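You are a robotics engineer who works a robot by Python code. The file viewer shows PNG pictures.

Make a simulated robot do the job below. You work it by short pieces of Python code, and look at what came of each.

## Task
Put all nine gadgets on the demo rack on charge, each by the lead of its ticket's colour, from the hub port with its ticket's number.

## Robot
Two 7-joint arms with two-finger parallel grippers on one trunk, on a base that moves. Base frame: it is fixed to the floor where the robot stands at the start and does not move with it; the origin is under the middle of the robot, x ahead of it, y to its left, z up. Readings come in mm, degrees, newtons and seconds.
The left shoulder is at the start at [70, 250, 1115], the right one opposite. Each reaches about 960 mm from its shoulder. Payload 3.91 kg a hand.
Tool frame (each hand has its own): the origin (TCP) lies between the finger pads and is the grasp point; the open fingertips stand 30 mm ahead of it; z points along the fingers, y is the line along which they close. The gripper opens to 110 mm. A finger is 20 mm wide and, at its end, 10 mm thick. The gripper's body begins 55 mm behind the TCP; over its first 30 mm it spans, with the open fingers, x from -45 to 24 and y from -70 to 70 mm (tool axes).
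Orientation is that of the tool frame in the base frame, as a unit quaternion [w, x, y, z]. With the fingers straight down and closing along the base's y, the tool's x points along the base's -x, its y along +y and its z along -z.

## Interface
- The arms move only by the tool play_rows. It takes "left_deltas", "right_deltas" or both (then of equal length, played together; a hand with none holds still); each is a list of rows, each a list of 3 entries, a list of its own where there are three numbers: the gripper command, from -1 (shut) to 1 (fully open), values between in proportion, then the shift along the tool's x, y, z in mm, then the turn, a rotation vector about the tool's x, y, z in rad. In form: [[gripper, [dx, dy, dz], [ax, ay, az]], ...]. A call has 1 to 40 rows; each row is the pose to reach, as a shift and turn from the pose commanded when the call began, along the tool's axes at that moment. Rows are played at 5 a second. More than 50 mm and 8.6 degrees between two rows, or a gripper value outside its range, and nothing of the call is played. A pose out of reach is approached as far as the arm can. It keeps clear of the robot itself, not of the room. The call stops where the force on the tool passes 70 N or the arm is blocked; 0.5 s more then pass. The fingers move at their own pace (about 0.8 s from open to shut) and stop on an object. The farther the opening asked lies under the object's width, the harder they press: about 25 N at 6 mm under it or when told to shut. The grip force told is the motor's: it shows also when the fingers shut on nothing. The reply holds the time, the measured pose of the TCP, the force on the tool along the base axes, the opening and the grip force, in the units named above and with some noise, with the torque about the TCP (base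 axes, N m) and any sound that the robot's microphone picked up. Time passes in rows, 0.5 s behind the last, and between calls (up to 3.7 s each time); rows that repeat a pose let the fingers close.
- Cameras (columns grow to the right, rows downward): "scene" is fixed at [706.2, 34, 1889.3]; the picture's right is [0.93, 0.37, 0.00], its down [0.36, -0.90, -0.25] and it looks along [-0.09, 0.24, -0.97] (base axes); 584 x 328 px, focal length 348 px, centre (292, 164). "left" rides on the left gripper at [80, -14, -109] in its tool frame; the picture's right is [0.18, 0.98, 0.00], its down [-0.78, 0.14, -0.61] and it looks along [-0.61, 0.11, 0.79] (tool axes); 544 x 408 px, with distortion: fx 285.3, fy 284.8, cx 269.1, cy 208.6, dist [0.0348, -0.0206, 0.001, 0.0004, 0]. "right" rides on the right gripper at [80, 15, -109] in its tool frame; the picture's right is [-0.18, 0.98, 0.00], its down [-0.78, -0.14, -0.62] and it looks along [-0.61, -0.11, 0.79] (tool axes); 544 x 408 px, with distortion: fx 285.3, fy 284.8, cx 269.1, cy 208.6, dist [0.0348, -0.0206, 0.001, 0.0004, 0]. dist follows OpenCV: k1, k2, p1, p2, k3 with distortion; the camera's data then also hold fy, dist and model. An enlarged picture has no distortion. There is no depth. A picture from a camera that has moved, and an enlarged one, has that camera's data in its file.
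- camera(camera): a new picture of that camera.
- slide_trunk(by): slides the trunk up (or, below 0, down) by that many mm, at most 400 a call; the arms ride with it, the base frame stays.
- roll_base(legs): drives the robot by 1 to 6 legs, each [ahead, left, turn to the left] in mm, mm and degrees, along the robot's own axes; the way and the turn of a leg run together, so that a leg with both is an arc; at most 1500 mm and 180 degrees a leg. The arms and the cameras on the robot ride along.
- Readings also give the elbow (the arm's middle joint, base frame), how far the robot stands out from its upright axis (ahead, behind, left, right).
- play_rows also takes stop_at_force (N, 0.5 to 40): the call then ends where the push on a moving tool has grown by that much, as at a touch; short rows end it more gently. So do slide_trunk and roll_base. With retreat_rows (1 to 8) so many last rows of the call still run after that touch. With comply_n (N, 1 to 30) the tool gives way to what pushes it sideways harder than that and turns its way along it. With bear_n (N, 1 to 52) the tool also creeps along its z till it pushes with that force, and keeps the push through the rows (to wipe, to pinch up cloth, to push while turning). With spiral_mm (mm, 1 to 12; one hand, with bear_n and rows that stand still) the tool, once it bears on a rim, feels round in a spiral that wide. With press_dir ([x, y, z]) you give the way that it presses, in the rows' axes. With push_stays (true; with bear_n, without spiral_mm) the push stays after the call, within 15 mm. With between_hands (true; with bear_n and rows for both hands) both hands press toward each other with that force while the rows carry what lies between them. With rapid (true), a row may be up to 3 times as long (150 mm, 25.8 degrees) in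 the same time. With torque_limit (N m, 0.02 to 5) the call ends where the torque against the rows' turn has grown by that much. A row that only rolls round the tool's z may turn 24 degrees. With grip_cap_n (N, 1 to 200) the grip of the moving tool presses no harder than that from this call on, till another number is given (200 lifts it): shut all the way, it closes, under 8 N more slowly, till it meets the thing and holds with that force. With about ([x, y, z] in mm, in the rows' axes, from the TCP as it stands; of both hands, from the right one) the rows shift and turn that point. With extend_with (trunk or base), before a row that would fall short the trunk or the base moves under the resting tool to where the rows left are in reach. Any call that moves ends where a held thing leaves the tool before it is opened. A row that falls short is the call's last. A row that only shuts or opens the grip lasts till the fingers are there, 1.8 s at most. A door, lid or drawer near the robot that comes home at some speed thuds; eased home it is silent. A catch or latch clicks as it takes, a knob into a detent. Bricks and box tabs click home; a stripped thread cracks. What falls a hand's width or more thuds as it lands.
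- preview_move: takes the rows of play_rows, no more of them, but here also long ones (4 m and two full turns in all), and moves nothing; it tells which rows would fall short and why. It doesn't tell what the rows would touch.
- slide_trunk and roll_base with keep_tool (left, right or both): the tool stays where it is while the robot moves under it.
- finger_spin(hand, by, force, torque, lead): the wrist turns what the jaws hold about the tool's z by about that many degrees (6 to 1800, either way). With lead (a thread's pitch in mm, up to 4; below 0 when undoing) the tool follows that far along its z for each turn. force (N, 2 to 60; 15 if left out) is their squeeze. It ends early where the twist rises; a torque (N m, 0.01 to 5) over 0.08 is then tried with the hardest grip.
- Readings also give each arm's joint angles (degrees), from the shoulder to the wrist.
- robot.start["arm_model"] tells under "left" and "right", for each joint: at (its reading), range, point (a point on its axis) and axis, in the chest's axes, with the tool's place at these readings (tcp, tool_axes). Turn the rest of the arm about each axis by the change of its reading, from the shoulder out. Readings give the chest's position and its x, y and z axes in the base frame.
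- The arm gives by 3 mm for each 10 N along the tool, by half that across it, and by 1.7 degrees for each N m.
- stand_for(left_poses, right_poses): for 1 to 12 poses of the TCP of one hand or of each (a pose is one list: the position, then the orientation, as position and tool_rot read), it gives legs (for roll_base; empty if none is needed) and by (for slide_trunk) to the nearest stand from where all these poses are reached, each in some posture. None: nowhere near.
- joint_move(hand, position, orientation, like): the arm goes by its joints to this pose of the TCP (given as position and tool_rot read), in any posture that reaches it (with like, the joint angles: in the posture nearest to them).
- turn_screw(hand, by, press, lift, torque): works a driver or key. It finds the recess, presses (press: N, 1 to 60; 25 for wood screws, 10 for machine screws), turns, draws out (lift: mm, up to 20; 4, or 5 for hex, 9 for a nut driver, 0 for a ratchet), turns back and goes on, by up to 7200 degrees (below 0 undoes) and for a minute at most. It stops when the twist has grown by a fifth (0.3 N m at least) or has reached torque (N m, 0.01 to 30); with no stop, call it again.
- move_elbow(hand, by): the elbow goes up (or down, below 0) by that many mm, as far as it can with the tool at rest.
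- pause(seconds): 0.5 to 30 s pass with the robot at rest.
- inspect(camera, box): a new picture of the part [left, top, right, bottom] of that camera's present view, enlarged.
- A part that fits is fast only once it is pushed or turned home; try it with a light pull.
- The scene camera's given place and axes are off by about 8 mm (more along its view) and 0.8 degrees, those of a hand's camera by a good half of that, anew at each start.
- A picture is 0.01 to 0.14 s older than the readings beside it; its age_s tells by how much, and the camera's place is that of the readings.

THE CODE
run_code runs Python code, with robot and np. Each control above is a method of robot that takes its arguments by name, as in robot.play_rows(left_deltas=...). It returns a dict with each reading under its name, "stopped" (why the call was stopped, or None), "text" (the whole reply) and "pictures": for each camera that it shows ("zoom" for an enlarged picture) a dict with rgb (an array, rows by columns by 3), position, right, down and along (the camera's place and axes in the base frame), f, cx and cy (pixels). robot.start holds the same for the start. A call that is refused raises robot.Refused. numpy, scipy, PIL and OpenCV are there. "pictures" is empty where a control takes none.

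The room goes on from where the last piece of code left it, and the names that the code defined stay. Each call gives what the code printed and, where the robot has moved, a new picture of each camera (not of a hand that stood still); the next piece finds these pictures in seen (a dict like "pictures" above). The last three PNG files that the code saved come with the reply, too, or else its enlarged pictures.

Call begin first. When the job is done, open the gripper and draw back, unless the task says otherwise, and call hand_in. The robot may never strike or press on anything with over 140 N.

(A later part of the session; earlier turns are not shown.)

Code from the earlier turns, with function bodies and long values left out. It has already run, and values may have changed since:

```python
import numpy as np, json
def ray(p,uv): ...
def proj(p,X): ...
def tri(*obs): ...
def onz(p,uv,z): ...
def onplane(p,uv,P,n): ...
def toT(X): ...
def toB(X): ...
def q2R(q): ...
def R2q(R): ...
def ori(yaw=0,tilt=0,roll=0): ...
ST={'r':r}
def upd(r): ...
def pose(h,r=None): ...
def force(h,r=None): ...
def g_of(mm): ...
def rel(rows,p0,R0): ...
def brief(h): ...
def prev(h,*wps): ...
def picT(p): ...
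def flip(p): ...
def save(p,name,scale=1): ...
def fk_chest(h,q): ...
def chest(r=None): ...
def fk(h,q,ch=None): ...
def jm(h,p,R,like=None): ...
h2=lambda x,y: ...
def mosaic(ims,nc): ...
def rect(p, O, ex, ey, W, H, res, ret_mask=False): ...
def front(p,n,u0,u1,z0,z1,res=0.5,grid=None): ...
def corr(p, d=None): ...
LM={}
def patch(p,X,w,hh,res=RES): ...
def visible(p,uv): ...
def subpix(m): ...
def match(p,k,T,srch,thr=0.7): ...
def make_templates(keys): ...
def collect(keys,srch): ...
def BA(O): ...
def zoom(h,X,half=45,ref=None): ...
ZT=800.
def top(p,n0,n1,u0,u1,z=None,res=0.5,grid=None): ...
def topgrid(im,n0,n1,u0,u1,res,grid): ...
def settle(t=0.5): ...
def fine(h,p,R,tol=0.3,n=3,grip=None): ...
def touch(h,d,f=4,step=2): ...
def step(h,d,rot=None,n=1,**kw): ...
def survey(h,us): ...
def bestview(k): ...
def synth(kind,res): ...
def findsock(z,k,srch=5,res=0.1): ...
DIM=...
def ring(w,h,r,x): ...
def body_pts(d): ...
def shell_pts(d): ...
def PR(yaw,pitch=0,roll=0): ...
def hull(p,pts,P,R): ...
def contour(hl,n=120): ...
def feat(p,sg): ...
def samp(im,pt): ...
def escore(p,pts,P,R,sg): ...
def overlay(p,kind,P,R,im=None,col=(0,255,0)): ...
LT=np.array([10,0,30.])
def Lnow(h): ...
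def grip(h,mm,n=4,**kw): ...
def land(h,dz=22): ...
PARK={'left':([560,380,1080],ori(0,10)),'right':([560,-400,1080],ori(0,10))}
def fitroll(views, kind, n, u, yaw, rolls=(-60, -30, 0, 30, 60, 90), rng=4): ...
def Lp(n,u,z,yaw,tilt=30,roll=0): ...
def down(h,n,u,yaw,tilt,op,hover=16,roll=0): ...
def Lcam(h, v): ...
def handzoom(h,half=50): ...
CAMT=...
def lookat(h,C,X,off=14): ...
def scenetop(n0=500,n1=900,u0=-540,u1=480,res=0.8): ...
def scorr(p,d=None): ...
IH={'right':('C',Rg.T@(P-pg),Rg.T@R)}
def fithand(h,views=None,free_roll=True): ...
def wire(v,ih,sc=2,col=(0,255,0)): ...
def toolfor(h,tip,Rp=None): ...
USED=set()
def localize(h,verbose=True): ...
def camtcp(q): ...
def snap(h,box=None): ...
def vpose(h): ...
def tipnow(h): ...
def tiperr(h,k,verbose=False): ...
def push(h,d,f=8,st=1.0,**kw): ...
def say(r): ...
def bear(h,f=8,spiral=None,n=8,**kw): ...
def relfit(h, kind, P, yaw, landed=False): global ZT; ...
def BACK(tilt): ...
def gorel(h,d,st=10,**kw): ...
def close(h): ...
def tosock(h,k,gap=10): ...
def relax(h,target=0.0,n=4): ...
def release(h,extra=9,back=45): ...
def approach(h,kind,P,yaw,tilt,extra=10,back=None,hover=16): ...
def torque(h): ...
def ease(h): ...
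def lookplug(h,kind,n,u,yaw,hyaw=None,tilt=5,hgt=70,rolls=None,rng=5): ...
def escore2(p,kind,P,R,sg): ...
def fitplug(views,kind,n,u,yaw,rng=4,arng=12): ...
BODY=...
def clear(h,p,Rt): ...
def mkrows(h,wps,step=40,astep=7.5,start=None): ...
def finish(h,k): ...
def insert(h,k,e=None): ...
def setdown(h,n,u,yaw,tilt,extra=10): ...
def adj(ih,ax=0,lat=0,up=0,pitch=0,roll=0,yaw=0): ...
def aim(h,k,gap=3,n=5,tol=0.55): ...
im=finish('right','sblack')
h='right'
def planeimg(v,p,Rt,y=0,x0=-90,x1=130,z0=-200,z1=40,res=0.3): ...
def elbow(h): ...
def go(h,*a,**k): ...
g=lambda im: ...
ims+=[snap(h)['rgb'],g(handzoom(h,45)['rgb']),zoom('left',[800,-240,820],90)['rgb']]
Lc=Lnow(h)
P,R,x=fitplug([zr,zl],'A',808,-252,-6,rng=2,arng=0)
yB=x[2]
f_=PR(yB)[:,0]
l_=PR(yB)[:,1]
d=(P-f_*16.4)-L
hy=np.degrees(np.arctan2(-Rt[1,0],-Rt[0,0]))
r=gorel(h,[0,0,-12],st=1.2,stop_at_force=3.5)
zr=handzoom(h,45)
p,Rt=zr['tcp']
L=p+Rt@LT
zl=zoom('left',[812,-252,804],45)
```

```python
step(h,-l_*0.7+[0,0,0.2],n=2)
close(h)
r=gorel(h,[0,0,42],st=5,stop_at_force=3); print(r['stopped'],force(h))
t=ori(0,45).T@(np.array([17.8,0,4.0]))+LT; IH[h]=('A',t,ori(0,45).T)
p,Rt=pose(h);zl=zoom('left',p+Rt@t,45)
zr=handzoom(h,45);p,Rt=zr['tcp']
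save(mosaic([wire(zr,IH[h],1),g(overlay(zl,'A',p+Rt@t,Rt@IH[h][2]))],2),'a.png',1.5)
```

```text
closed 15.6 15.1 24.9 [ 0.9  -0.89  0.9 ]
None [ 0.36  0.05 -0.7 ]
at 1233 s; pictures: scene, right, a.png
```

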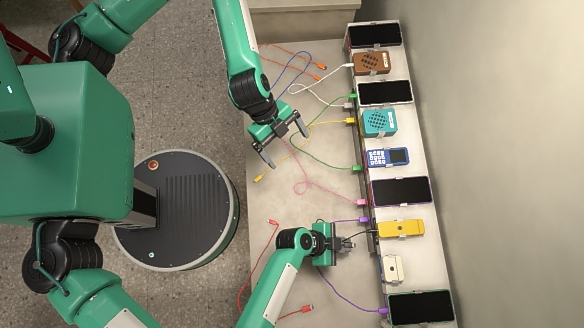

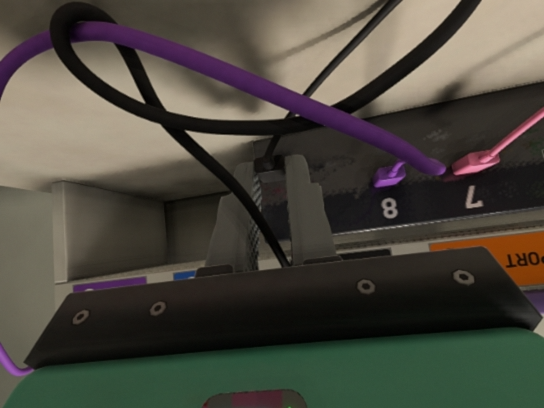

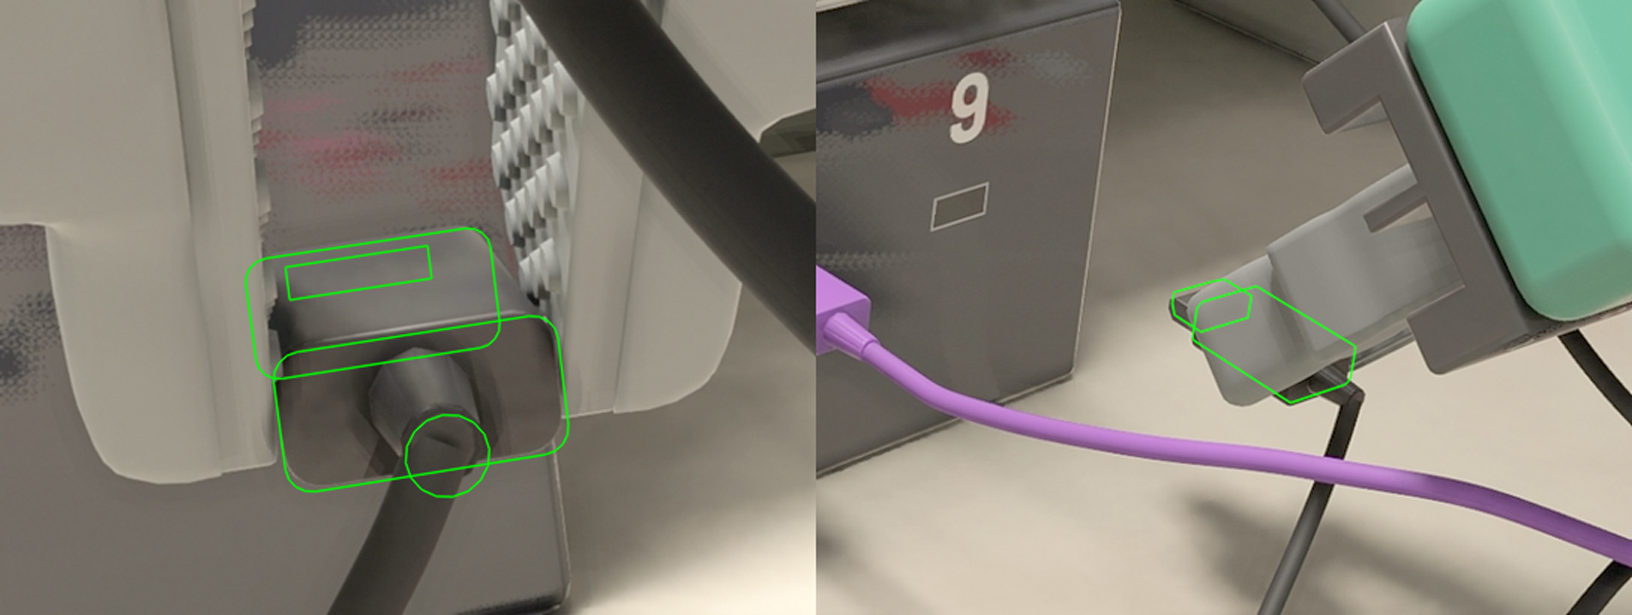

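```python
IH[h]=adj(IH[h],ax=0.8,up=0.25,lat=0.1)
def clear(h,p,Rt):
    cam=CAMT[h][0]+np.array([[a,b,c] for a in(-22,22) for b in(-25,25) for c in(-22,22)])
    X=np.vstack([BODY,cam])@Rt.T+p;msg=[]
    if ((X[:,0]>867)&(X[:,2]<1000)).any(): msg.append('rack')
    if ((X[:,2]<ZT+12)&(X[:,0]>510)).any(): msg.append('table')
    if ((X[:,1]>462)&(X[:,0]>465)&(X[:,2]<965)).any(): msg.append('counter')
    if (X[:,0]>1030).any(): msg.append('wall')
    for k in USED:
        if k[0]=='s':
            pts=LM[k]-np.array([[a,0,0] for a in(5,20,35)]);T=(pts-p)@Rt
            m1=(T[:,0]>-51)&(T[:,0]<31)&(np.abs(T[:,1])<78)&(T[:,2]<-57)&(T[:,2]>-200)
            m2=(T[:,0]>-31)&(T[:,0]<31)&(np.abs(T[:,1])<78)&(T[:,2]<-49)&(T[:,2]>-200)
            if (m1|m2).any(): msg.append(k)
    return msg
p,Rt=toolfor(h,LM['hp9']+[9,0,0]); print('final',clear(h,p,Rt),(LM['sblack']-[34,0,0]-p)@Rt)
p,Rt=toolfor(h,LM['hp9']-[30,0,0]);r=go(h,(p,Rt),step=4,astep=2,quiet=True,stop_at_force=2.5);print(r['stopped'])
p,Rt=toolfor(h,LM['hp9']-[10,0,0]);r=go(h,(p,Rt),(p,Rt),step=4,quiet=True,stop_at_force=2.5);print(r['stopped'],force(h))
print(tiperr(h,'hp9',True))
zl=zoom('left',[850,-230,895],100)
save(mosaic([snap(h)['rgb'],wire(handzoom(h,45),IH[h],1),zl['rgb'],zoom('left',LM['hp9'],35)['rgb']],2),'a.png',1.4)
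```

```text
final [] [-51.64  11.91 -52.89]
None
None [0.31 0.85 0.4 ]
loc [-0.52 -0.98 -0.52] ['hd7', 'hd8'] res 0.4
[-10.52   1.6   -0.99]
at 1236 s; pictures: scene, right, a.png
```

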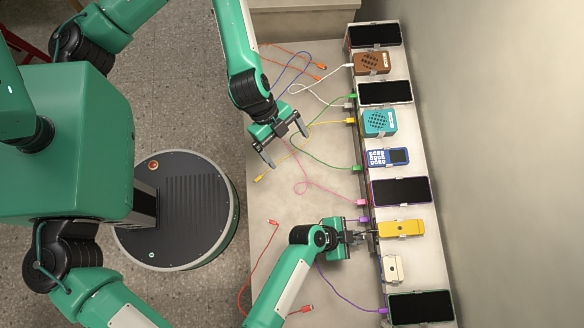

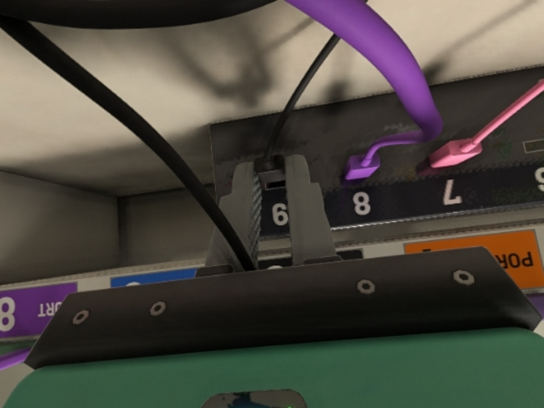

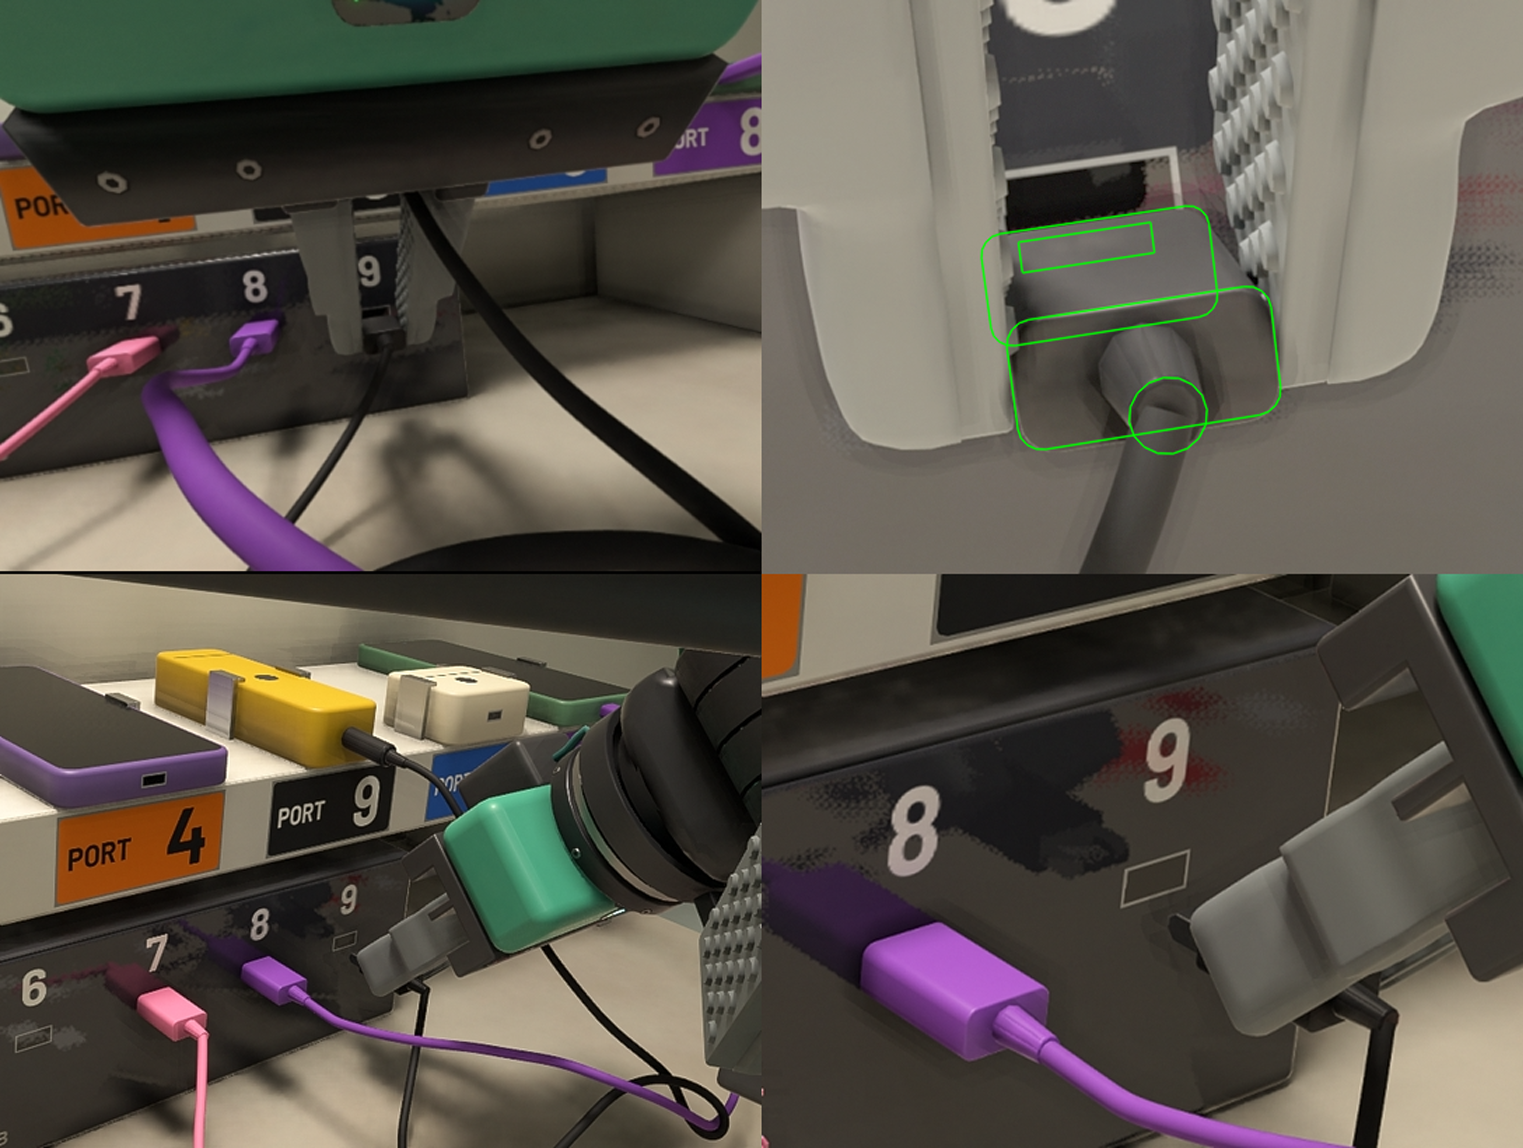

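```python
e=aim(h,'hp9')
zr=handzoom(h,45)
save(mosaic([wire(zr,IH[h],1),zoom('left',LM['hp9'],30)['rgb']],2),'a.png',1.5)
```

```text
aim err [-10.53   1.6   -0.99]
 aim err [-2.73  0.54  0.15]
at 1237 s; pictures: scene, right, a.png
```

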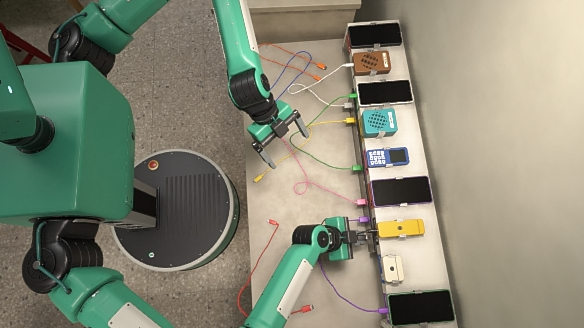

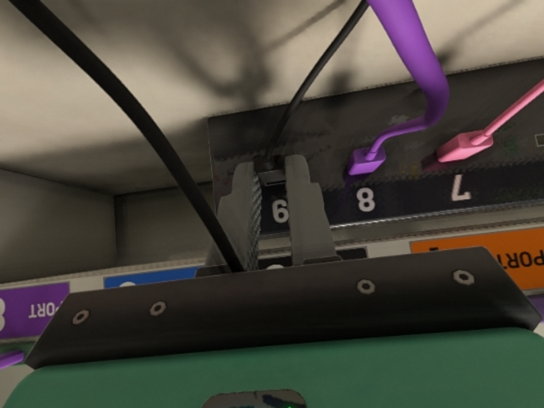

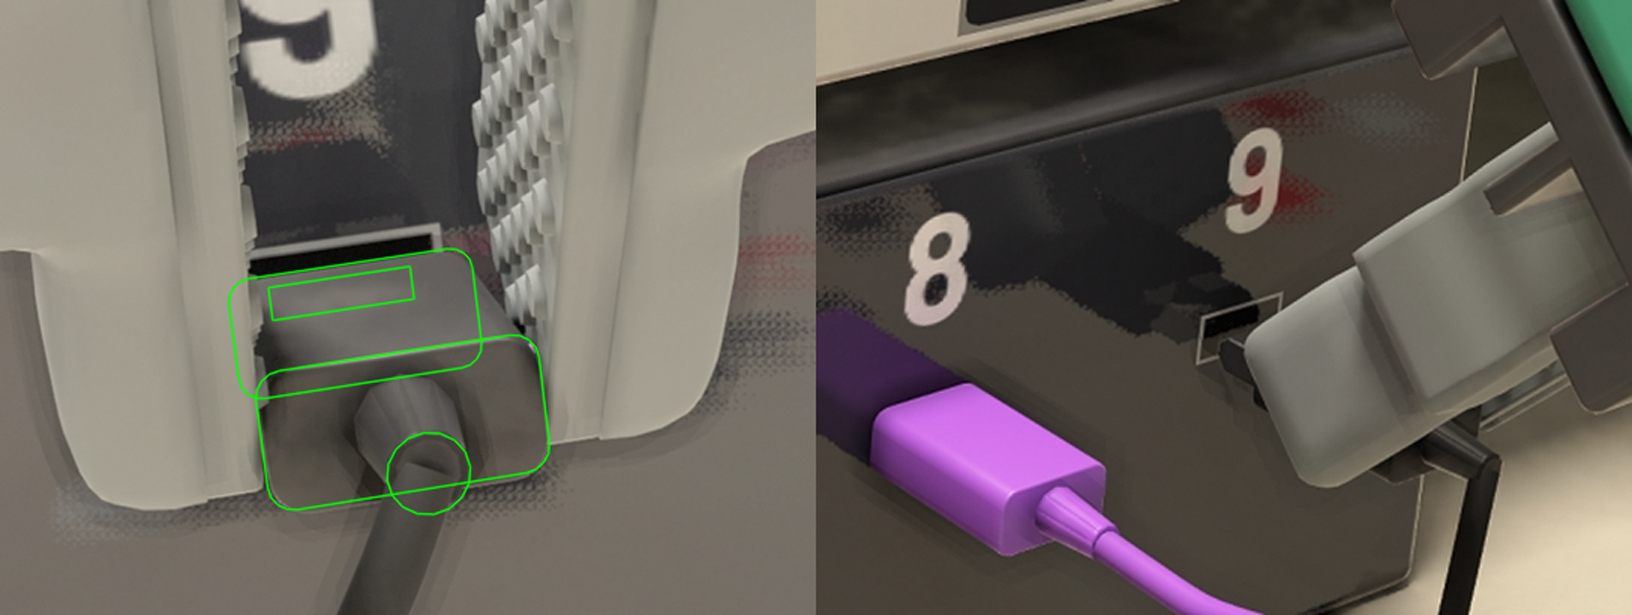

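```python
ok=insert(h,'hp9'); print(ok)
save(mosaic([wire(handzoom(h,45),IH[h],1),zoom('left',[850,-230,895],80)['rgb']],2),'a.png',1.5)
```

```text
['stops so far: 1', "stopped in row 10 (right hand): the force on the tool changed by as much as was asked; the commanded pose now lies on the row's line, as far along as the tool got"]
  F [-1.79 -0.23  0.8 ] open 15.1
 after feed [2.07 0.53 0.59] [ 0.67  2.01 -0.9 ]
   ['heard: snap', 'stops so far: 1']
  F [-15.92   0.12   2.3 ] open 15.1
 after press [8.38 0.17 0.52] snap True
   ['stops so far: 1']
  F [-18.29  -0.38   2.7 ] open 15.1
 after press [8.6  0.27 0.33] snap True
True
at 1247 s; pictures: scene, right, a.png
```

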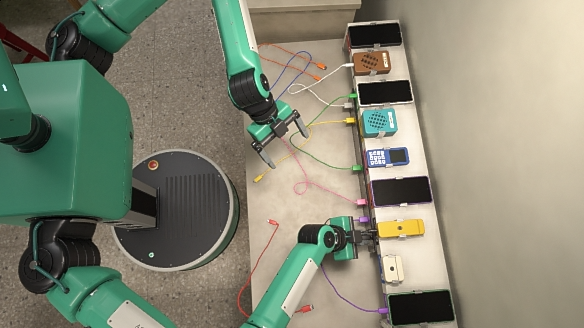

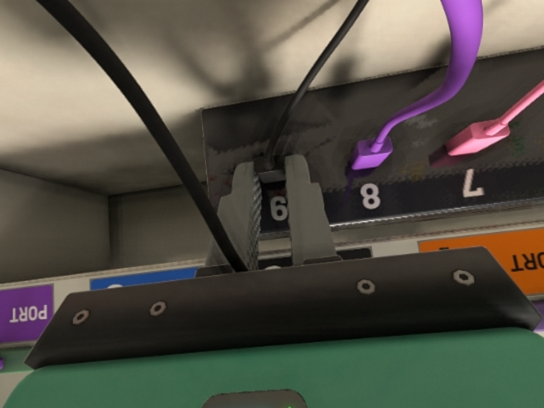

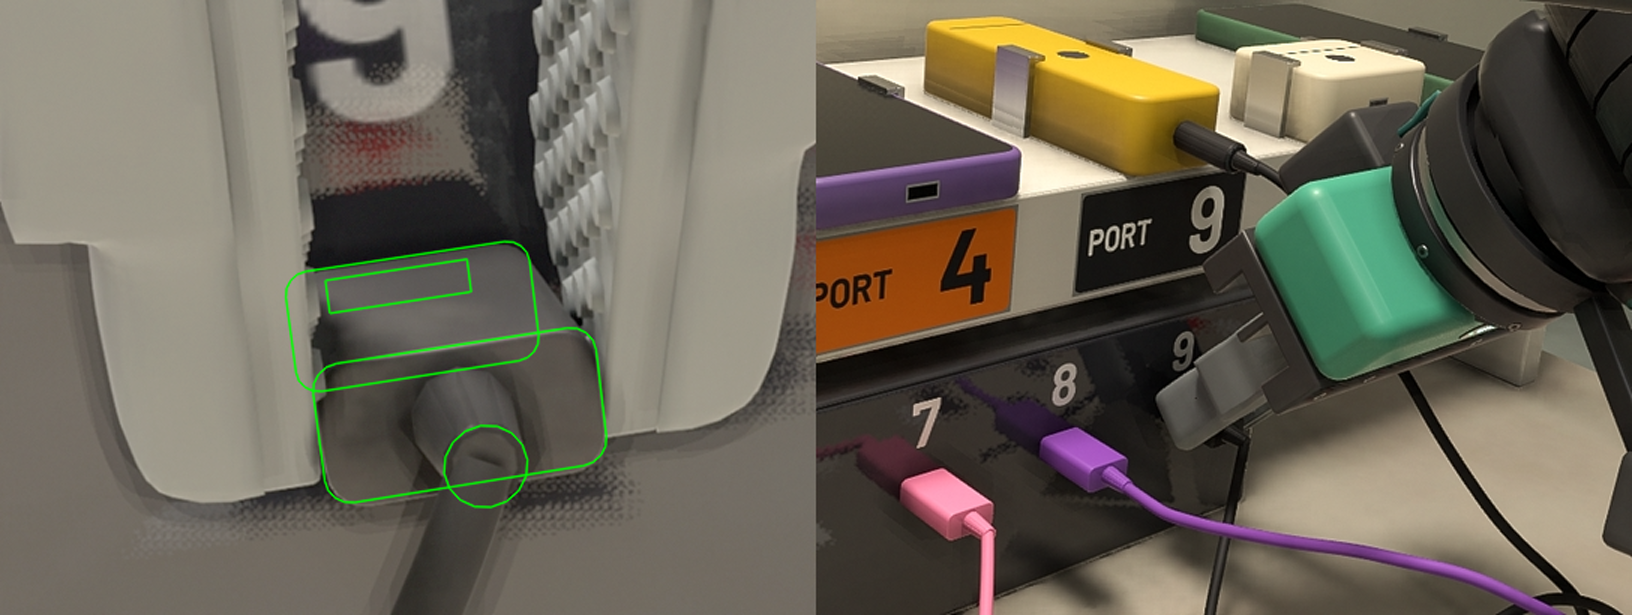

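```python
ease(h); grip(h,30,n=4); USED.add('hp9')
p,Rt=pose(h)
r=gorel(h,-Rt[:,2]*30,st=4,stop_at_force=2); print(r['stopped'])
grip(h,44,n=3)
r=gorel(h,[-45,0,85],st=5,stop_at_force=2); print(r['stopped'],force(h))
save(mosaic([snap(h)['rgb'],zoom('left',[830,-230,895],100)['rgb']],2),'a.png',1.5)
```

```text
eased [-11.94   0.25   1.6 ]
None
None [0.72 0.31 0.8 ]
at 1257 s; pictures: scene, right, a.png
```

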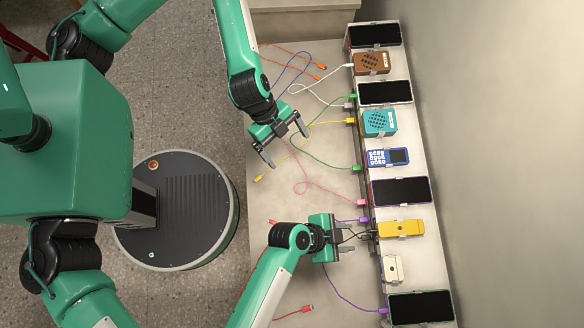

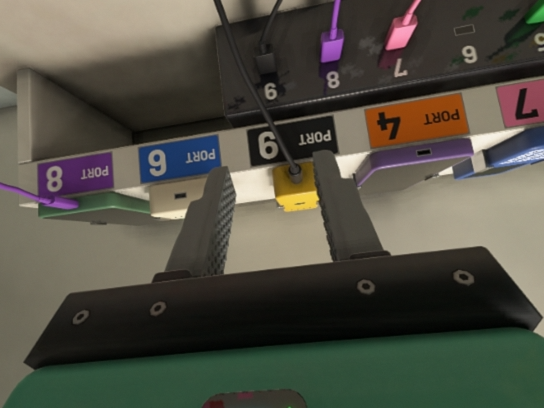

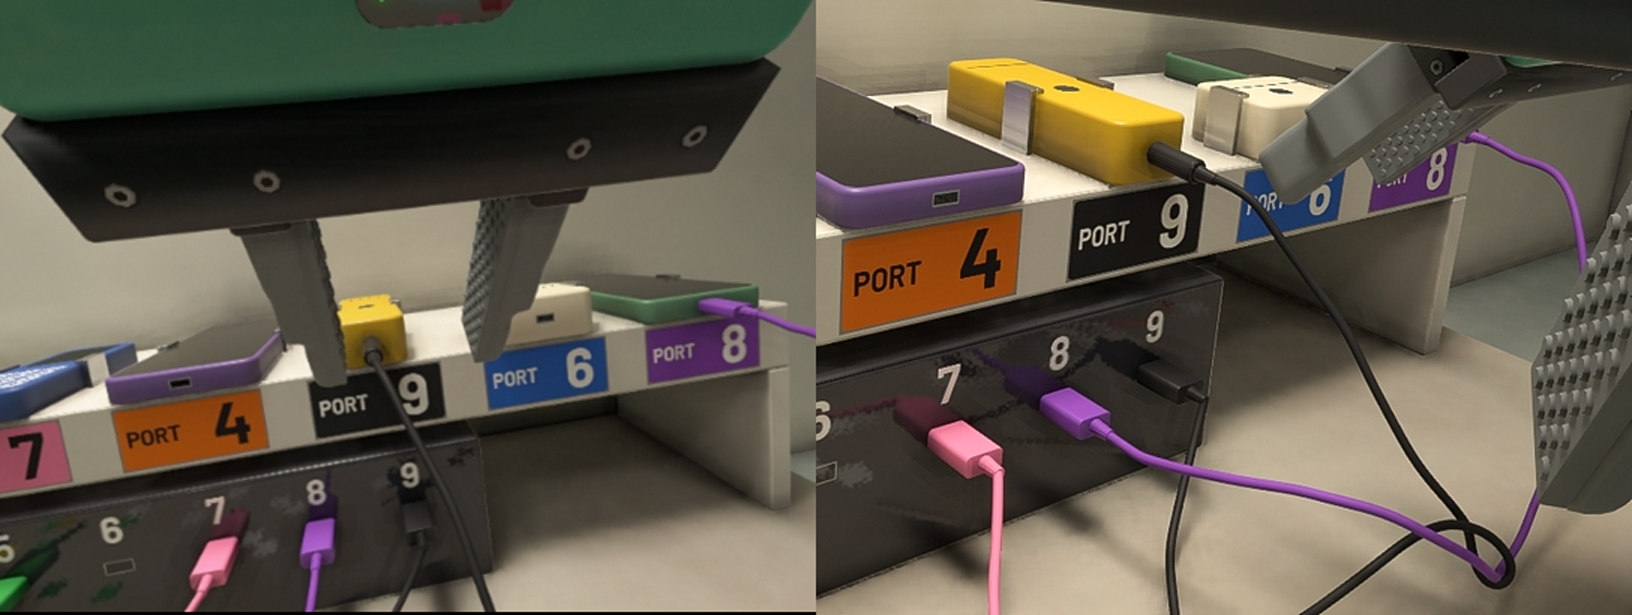

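```python
r=go(h,(*Lp(740,-250,1060,0,30),70),([500,-420,1080],ori(0,10),110),step=25,quiet=True)
r=go('left',([580,100,1080],ori(-20,10)),(PARK['left'][0],PARK['left'][1],110),quiet=True); print(elbow('left'),elbow('right'))
save(scenetop(),'b.png',1)
```

```text
[ 260.9  637.8 1197.2] [ 196.35 -649.67 1152.1 ]
at 1264 s; pictures: scene, right, left, b.png
```

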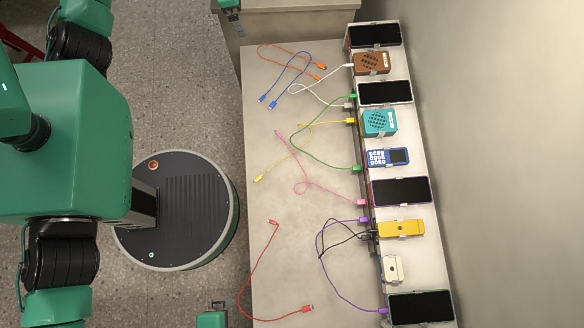

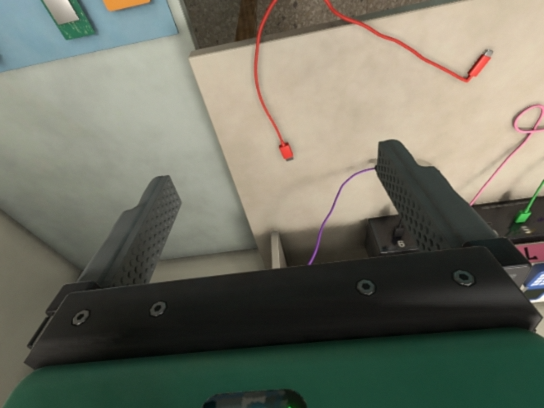

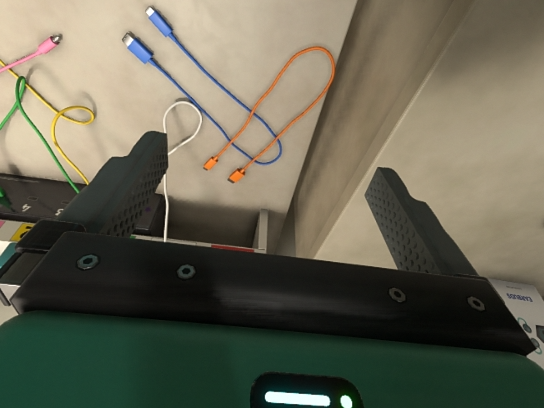

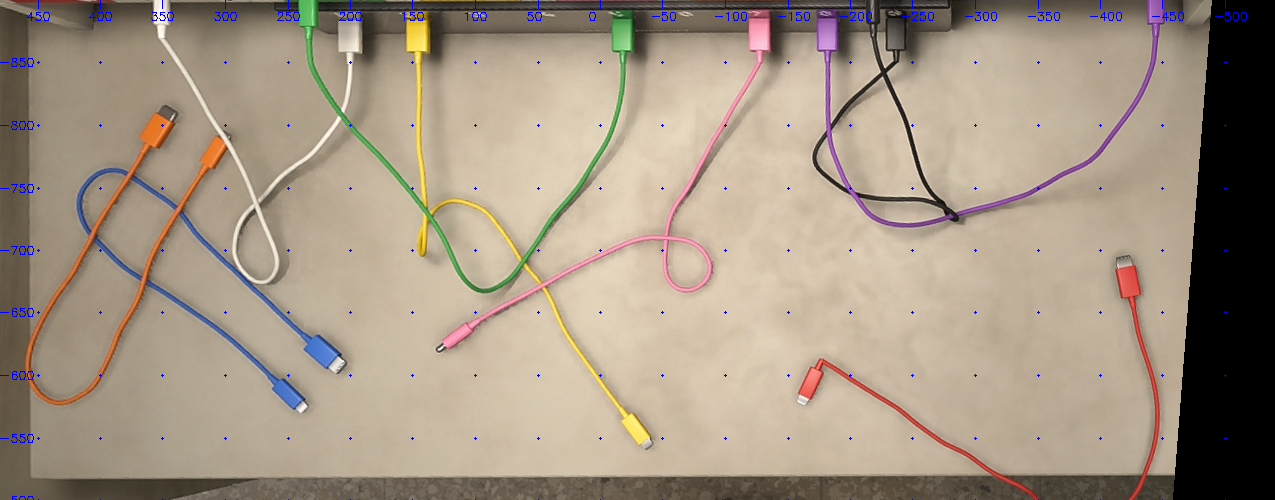

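```python
h='left'
r=go(h,(*Lp(720,330,980,-33,12),70),quiet=True)
P,R,x,im=lookplug(h,'C',778.5,309,-33,tilt=15,hgt=95); print(elbow(h))
save(mosaic([im,snap(h)['rgb']],2),'a.png',1.5)
```

```text
['left hand out of reach, approached as far as the arm can: row 3 (row 3: joint 7 at its end (1 is at the shoulder); short by 22.0 mm and 1.0 degrees)', 'stops so far: 1']
left t 1266.3 p [759.95 316.69 945.8 ] z [ 0.21 -0.13 -0.97] y [0.54 0.84 0.  ] F [-0.58 -0.05  0.2 ] open 69.9 gf 0.2 elb [ 423.  567. 1163.] stop None
Traceback (most recent call last):
  File "code179", line 3, in <module>
    P,R,x,im=lookplug(h,'C',778.5,309,-33,tilt=15,hgt=95); print(elbow(h))
             ~~~~~~~~^^^^^^^^^^^^^^^^^^^^^^^^^^^^^^^^^^^^
  File "code66", line 5, in lookplug
    r=go(h,(p,Rt,70),(p,Rt),quiet=True);say(r)
  File "code158", line 7, in go
    say(r);brief(h);raise RuntimeError('move fell short')
                    ^^^^^^^^^^^^^^^^^^^^^^^^^^^^^^^^^^^^^
RuntimeError: move fell short
at 1266 s; pictures: scene, left
```

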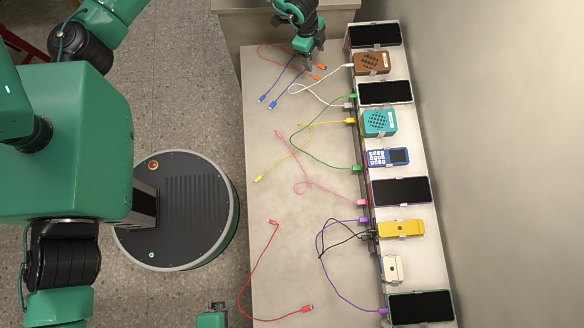

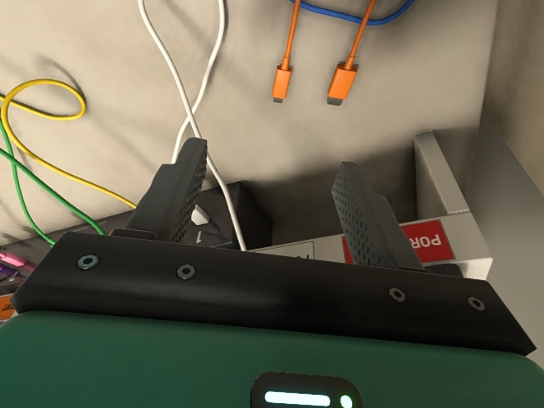

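```python
print(ST['r']['left_joint angles'])
r=upd(robot.move_elbow(hand='left',by=120)); say(r); print(r['left_joint angles'],elbow(h))
prev(h,Lp(766,317,ZT+95,-33,15),Lp(770,314,ZT,-33,15))
print([l for l in r['text'].split('\n') if 'allow' in l])
```

```text
[97.4, 54.0, -100.5, 94.7, -88.1, 70.8, -172.2]
   ['left hand out of reach, approached as far as the arm can: row 1', 'stops so far: 1']
[97.4, 54.0, -100.5, 94.7, -88.1, 70.8, -172.2] [ 422.82  567.01 1163.3 ]
left hand would fall short: row 1, 2 (row 1: joint 7 at its end (1 is at the shoulder); short by 14.0 mm and 1.0 degrees; another posture of the arm reaches the last pose; with extend_with the robot looks for a place from which the rows are in reach)
[]
at 1267 s; pictures: scene
```

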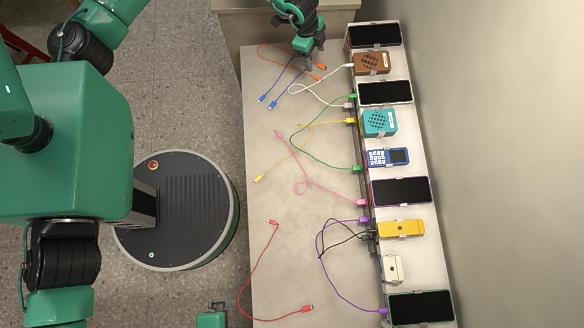

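```python
r=go(h,(*Lp(750,322,ZT+125,-12,12),70),quiet=True); print(r['left_joint angles'],elbow(h))
r=upd(robot.move_elbow(hand='left',by=100)); say(r); print(r['left_joint angles'],elbow(h))
for yw in (-33,-28,-24,-20):
    print(yw,end=' '); prev(h,Lp(766,317,ZT+95,yw,15),Lp(770,314,ZT,yw,15))
```

```text
[99.7, 53.6, -102.0, 96.2, -90.8, 74.6, -149.4] [ 419.75  558.82 1175.8 ]
   ['stops so far: 1']
[121.8, 45.9, -134.8, 96.3, -75.4, 57.3, -151.7] [ 425.24  527.93 1274.  ]
-33 left hand would fall short: row 2 (row 2: joint 7 at its end (1 is at the shoulder); short by 72.0 mm and 1.0 degrees; another posture of the arm reaches the last pose; with extend_with the robot looks for a place from which the rows are in reach)
-28 every row is in reach
-24 every row is in reach
-20 every row is in reach
at 1269 s; pictures: scene, left
```

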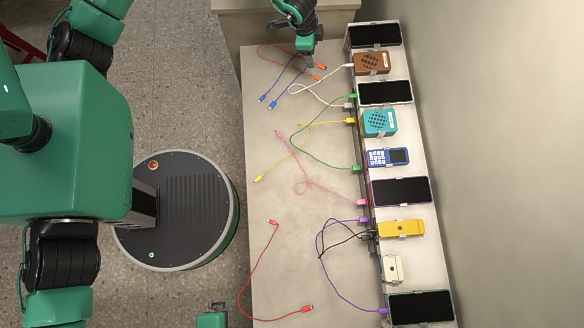

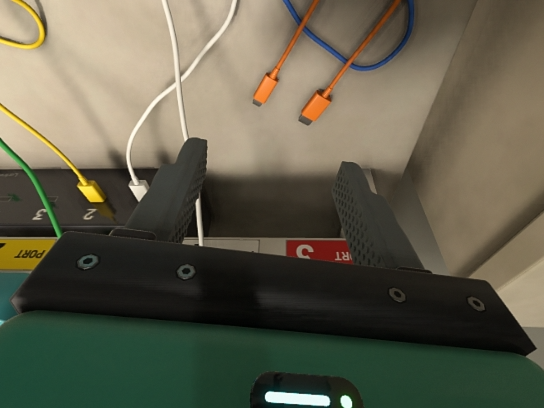

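```python
z=zoom(h,[778.5,309,804])
P,R,x=fitplug([z],'C',778.5,309,-33,rng=5,arng=12); print(P,x)
def approach2(h,kind,P,yaw,hyaw,tilt,extra=10,hover=16):
    b=BACK(tilt);c=P-PR(yaw)[:,0]*12+PR(hyaw)[:,0]*(12-b);op=DIM[kind]['w']+extra
    p,Rt=Lp(c[0],c[1],ZT+hover,hyaw,tilt);r=go(h,(p+[0,0,25],Rt,op),(p,Rt),(p,Rt),step=12,quiet=True,stop_at_force=3);say(r)
    P,R,x,e,z,f,l=relfit(h,kind,P,yaw);print('hover',e)
    step(h,f*(e[0]-b)+l*e[1],n=2)
    step(h,[0,0,7-hover],n=2)
    r=gorel(h,[0,0,-11],st=1.2,stop_at_force=3.5)
    P,R,x,e,z,f,l=relfit(h,kind,P,x[2],True);print('landed',bool(r['stopped']),Lnow(h),'e',e,'want',round(b,1))
    p,Rt=z['tcp'];t=Rt.T@(P-p);t[1]=0;IH[h]=(kind,t,ori(0,tilt).T)
    return overlay(z,kind,P,R)
r=go(h,(*Lp(752,320,ZT+90,-25,15),24),step=12,quiet=True); print(r['left_joint angles'],elbow(h))
im=approach2(h,'C',P,x[2],-26,15); print(ST['r']['left_joint angles'],elbow(h))
save(mosaic([im,snap(h)['rgb']],2),'a.png',1.5)
```

```text
[788.78 304.18 803.25] [778.64 310.58 -32.27]
[112.8, 50.4, -126.6, 96.9, -81.5, 55.6, -163.4] [ 422.53  548.27 1226.1 ]
   ['stops so far: 1']
hover [21.5  -1.76 -6.32]
landed True [769.36 313.06 800.24] e [21.43  1.67 -6.5 ] want 21.6
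[100.0, 46.7, -123.4, 90.1, -86.7, 49.7, -164.0] [ 454.21  531.81 1178.1 ]
at 1278 s; pictures: scene, left, a.png
```

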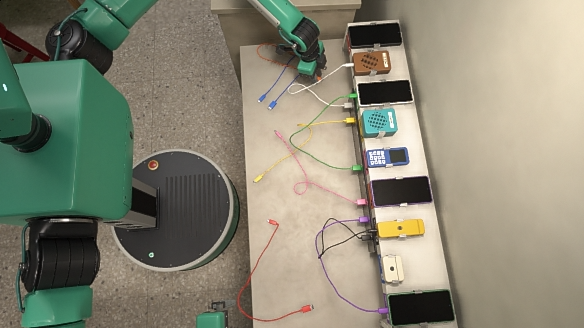

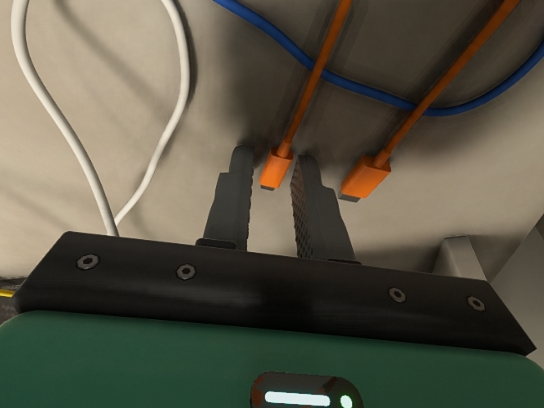

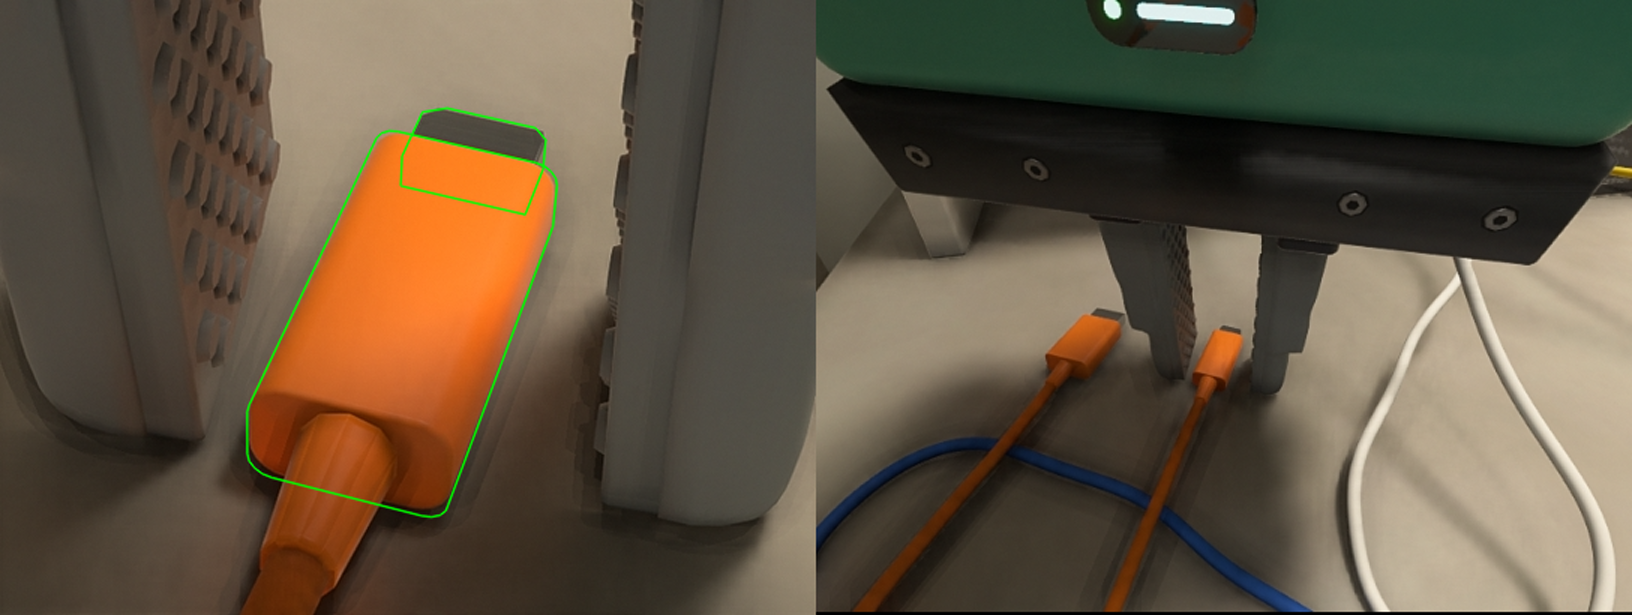

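```python
step(h,[0,0,1.5],n=2)
step(h,PR(-30)[:,1]*1.7,rot=[0,0,-5],n=3); print(ST['r']['left_joint angles'])
r=gorel(h,[0,0,-5],st=1,stop_at_force=3.5)
P,R,x,e,z,f,l=relfit(h,'C',P,-32.3,True);print(bool(r['stopped']),e)
p,Rt=z['tcp'];t=Rt.T@(P-p);t[1]=0;IH[h]=('C',t,ori(0,15).T)
close(h); r=gorel(h,[0,0,30],st=6)
save(wire(handzoom(h,45),IH[h],2),'a.png')
```

```text
[99.4, 46.9, -122.3, 89.0, -84.9, 50.3, -171.5]
True [21.31 -0.22 -1.13]
closed 11.5 10.6 24.8 [0.09 0.18 0.3 ]
at 1285 s; pictures: scene, left, a.png
```

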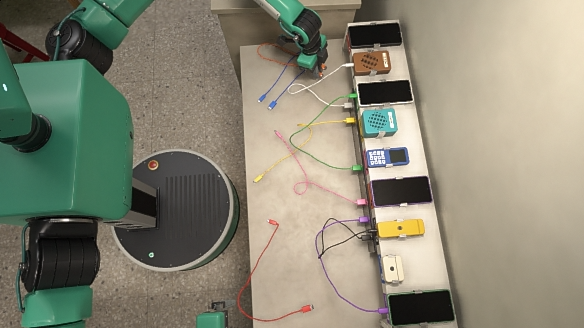

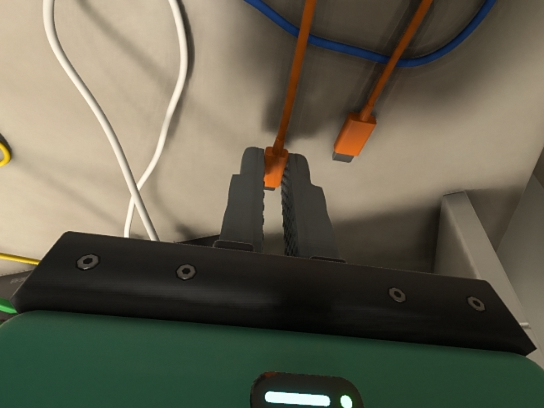

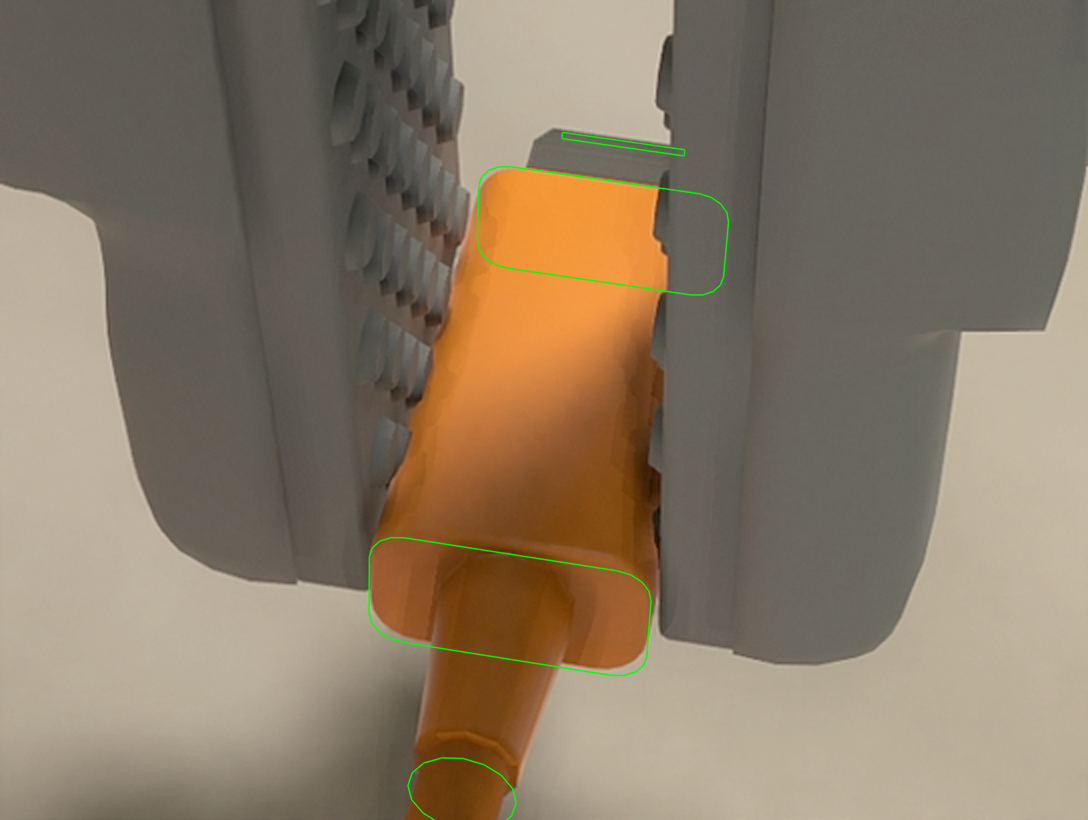

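```python
r=go(h,Lp(760,320,880,-18,15),Lp(700,360,1050,-5,15),Lp(680,370,1180,0,15),step=15,quiet=True,stop_at_force=3); print(r['stopped'],elbow(h))
save(scenetop(500,900,100,480,0.6),'b.png',1); save(snap(h),'a.png',1.5)
```

```text
None [ 334.26  576.75 1301.3 ]
at 1300 s; pictures: scene, left, b.png, a.png
```

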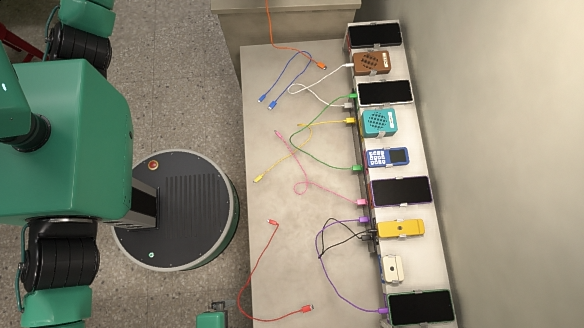

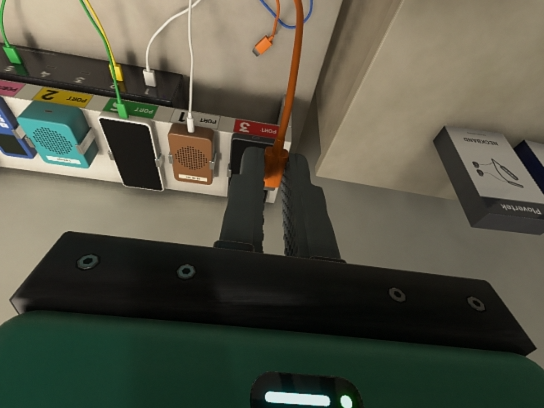

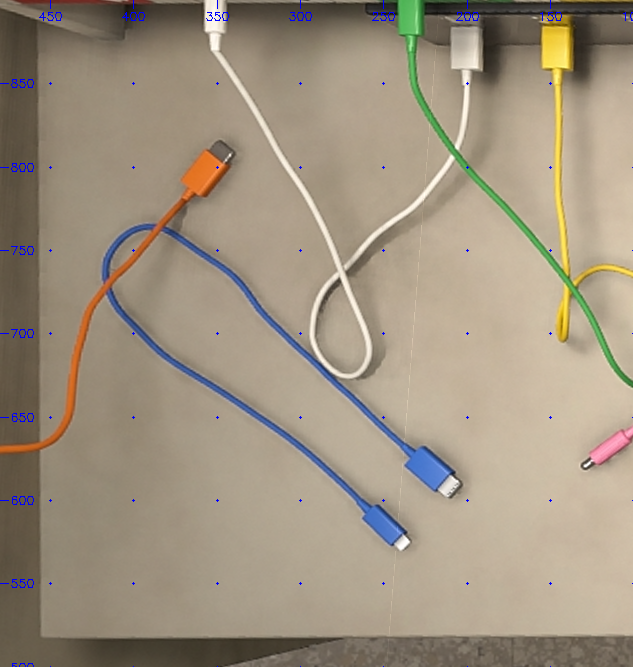

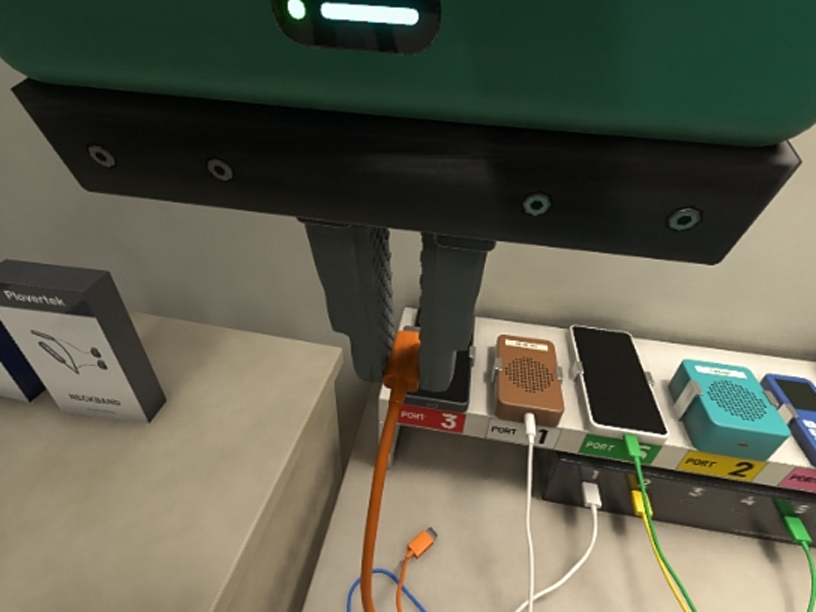

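```python
prev(h,Lp(770,380,1300,0,15),Lp(790,400,1400,0,15))
r=go(h,Lp(770,380,1300,0,15),Lp(790,400,1400,0,15),step=15,quiet=True,stop_at_force=3); print(r['stopped'],elbow(h))
IHo=IH['left']
h='right'
for nm,(n_,u_,t_) in {'C15':(590,253,15),'A30':(625,229,30),'A15':(625,229,15),'C5':(590,253,5)}.items():
    print(nm,end=' ');prev(h,(*Lp(560,0,1050,-70,10),70),Lp(n_,u_,ZT+80,-135,t_),Lp(n_,u_,ZT,-135,t_))
```

```text
left hand would fall short: row 2 (row 2: joint 6, 7 at its end (1 is at the shoulder); short by 8.0 mm and 0.0 degrees; another posture of the arm reaches the last pose; with extend_with the robot looks for a place from which the rows are in reach)
   ['left hand out of reach, approached as far as the arm can: row 17 (row 17: joint 6, 7 at its end (1 is at the shoulder); short by 11.0 mm and 0.0 degrees)', 'stops so far: 1']
left t 1310.5 p [ 786.96  399.09 1420.5 ] z [ 0.26  0.   -0.96] y [-0.01  1.   -0.  ] F [ 0.31 -0.27  0.  ] open 10.6 gf 24.9 elb [ 454.  424. 1364.] stop None
Traceback (most recent call last):
  File "code185", line 2, in <module>
    r=go(h,Lp(770,380,1300,0,15),Lp(790,400,1400,0,15),step=15,quiet=True,stop_at_force=3); print(r['stopped'],elbow(h))
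  File "code158", line 7, in go
    say(r);brief(h);raise RuntimeError('move fell short')
                    ^^^^^^^^^^^^^^^^^^^^^^^^^^^^^^^^^^^^^
RuntimeError: move fell short
at 1311 s; pictures: scene, left
```

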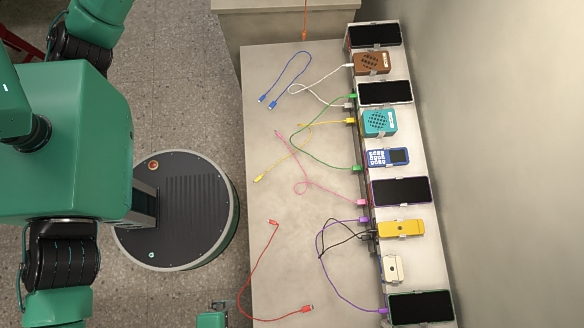

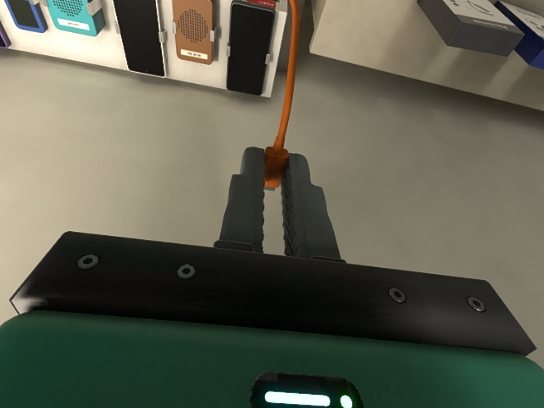

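```python
r=go('left',Lp(790,400,1392,15,28),step=15,astep=3,quiet=True); print(r['left_joint angles'],elbow('left'))
h='right'
for nm,(n_,u_,t_) in {'C15':(590,253,15),'A30':(625,229,30),'A15':(625,229,15),'C5':(590,253,5)}.items():
    print(nm,end=' ');prev(h,(*Lp(560,0,1050,-70,10),70),Lp(n_,u_,ZT+80,-135,t_),Lp(n_,u_,ZT,-135,t_))
```

```text
[129.7, 36.1, -87.1, 53.9, -94.2, 106.1, -150.2] [ 430.49  469.21 1352.4 ]
C15 right hand would fall short: row 7 (row 7: joint 2 at its end (1 is at the shoulder); short by 80.0 mm and 0.0 degrees; the last pose is in reach with the trunk moved by -50.0 mm; with extend_with the robot looks for a place from which the rows are in reach)
A30 right hand would fall short: row 6, 7 (row 6: joint 2, 6 at its end (1 is at the shoulder); short by 44.0 mm and 10.0 degrees; no clear posture reaches the last pose from here; it does with the base 71.0 mm ahead and 71.0 to the left; it does with the tool turned by [26.0, 11.0, -11.0] degrees about the base axes; with extend_with the robot looks for a place from which the rows are in reach)
A15 every row is in reach
C5 every row is in reach
at 1314 s; pictures: scene, left
```

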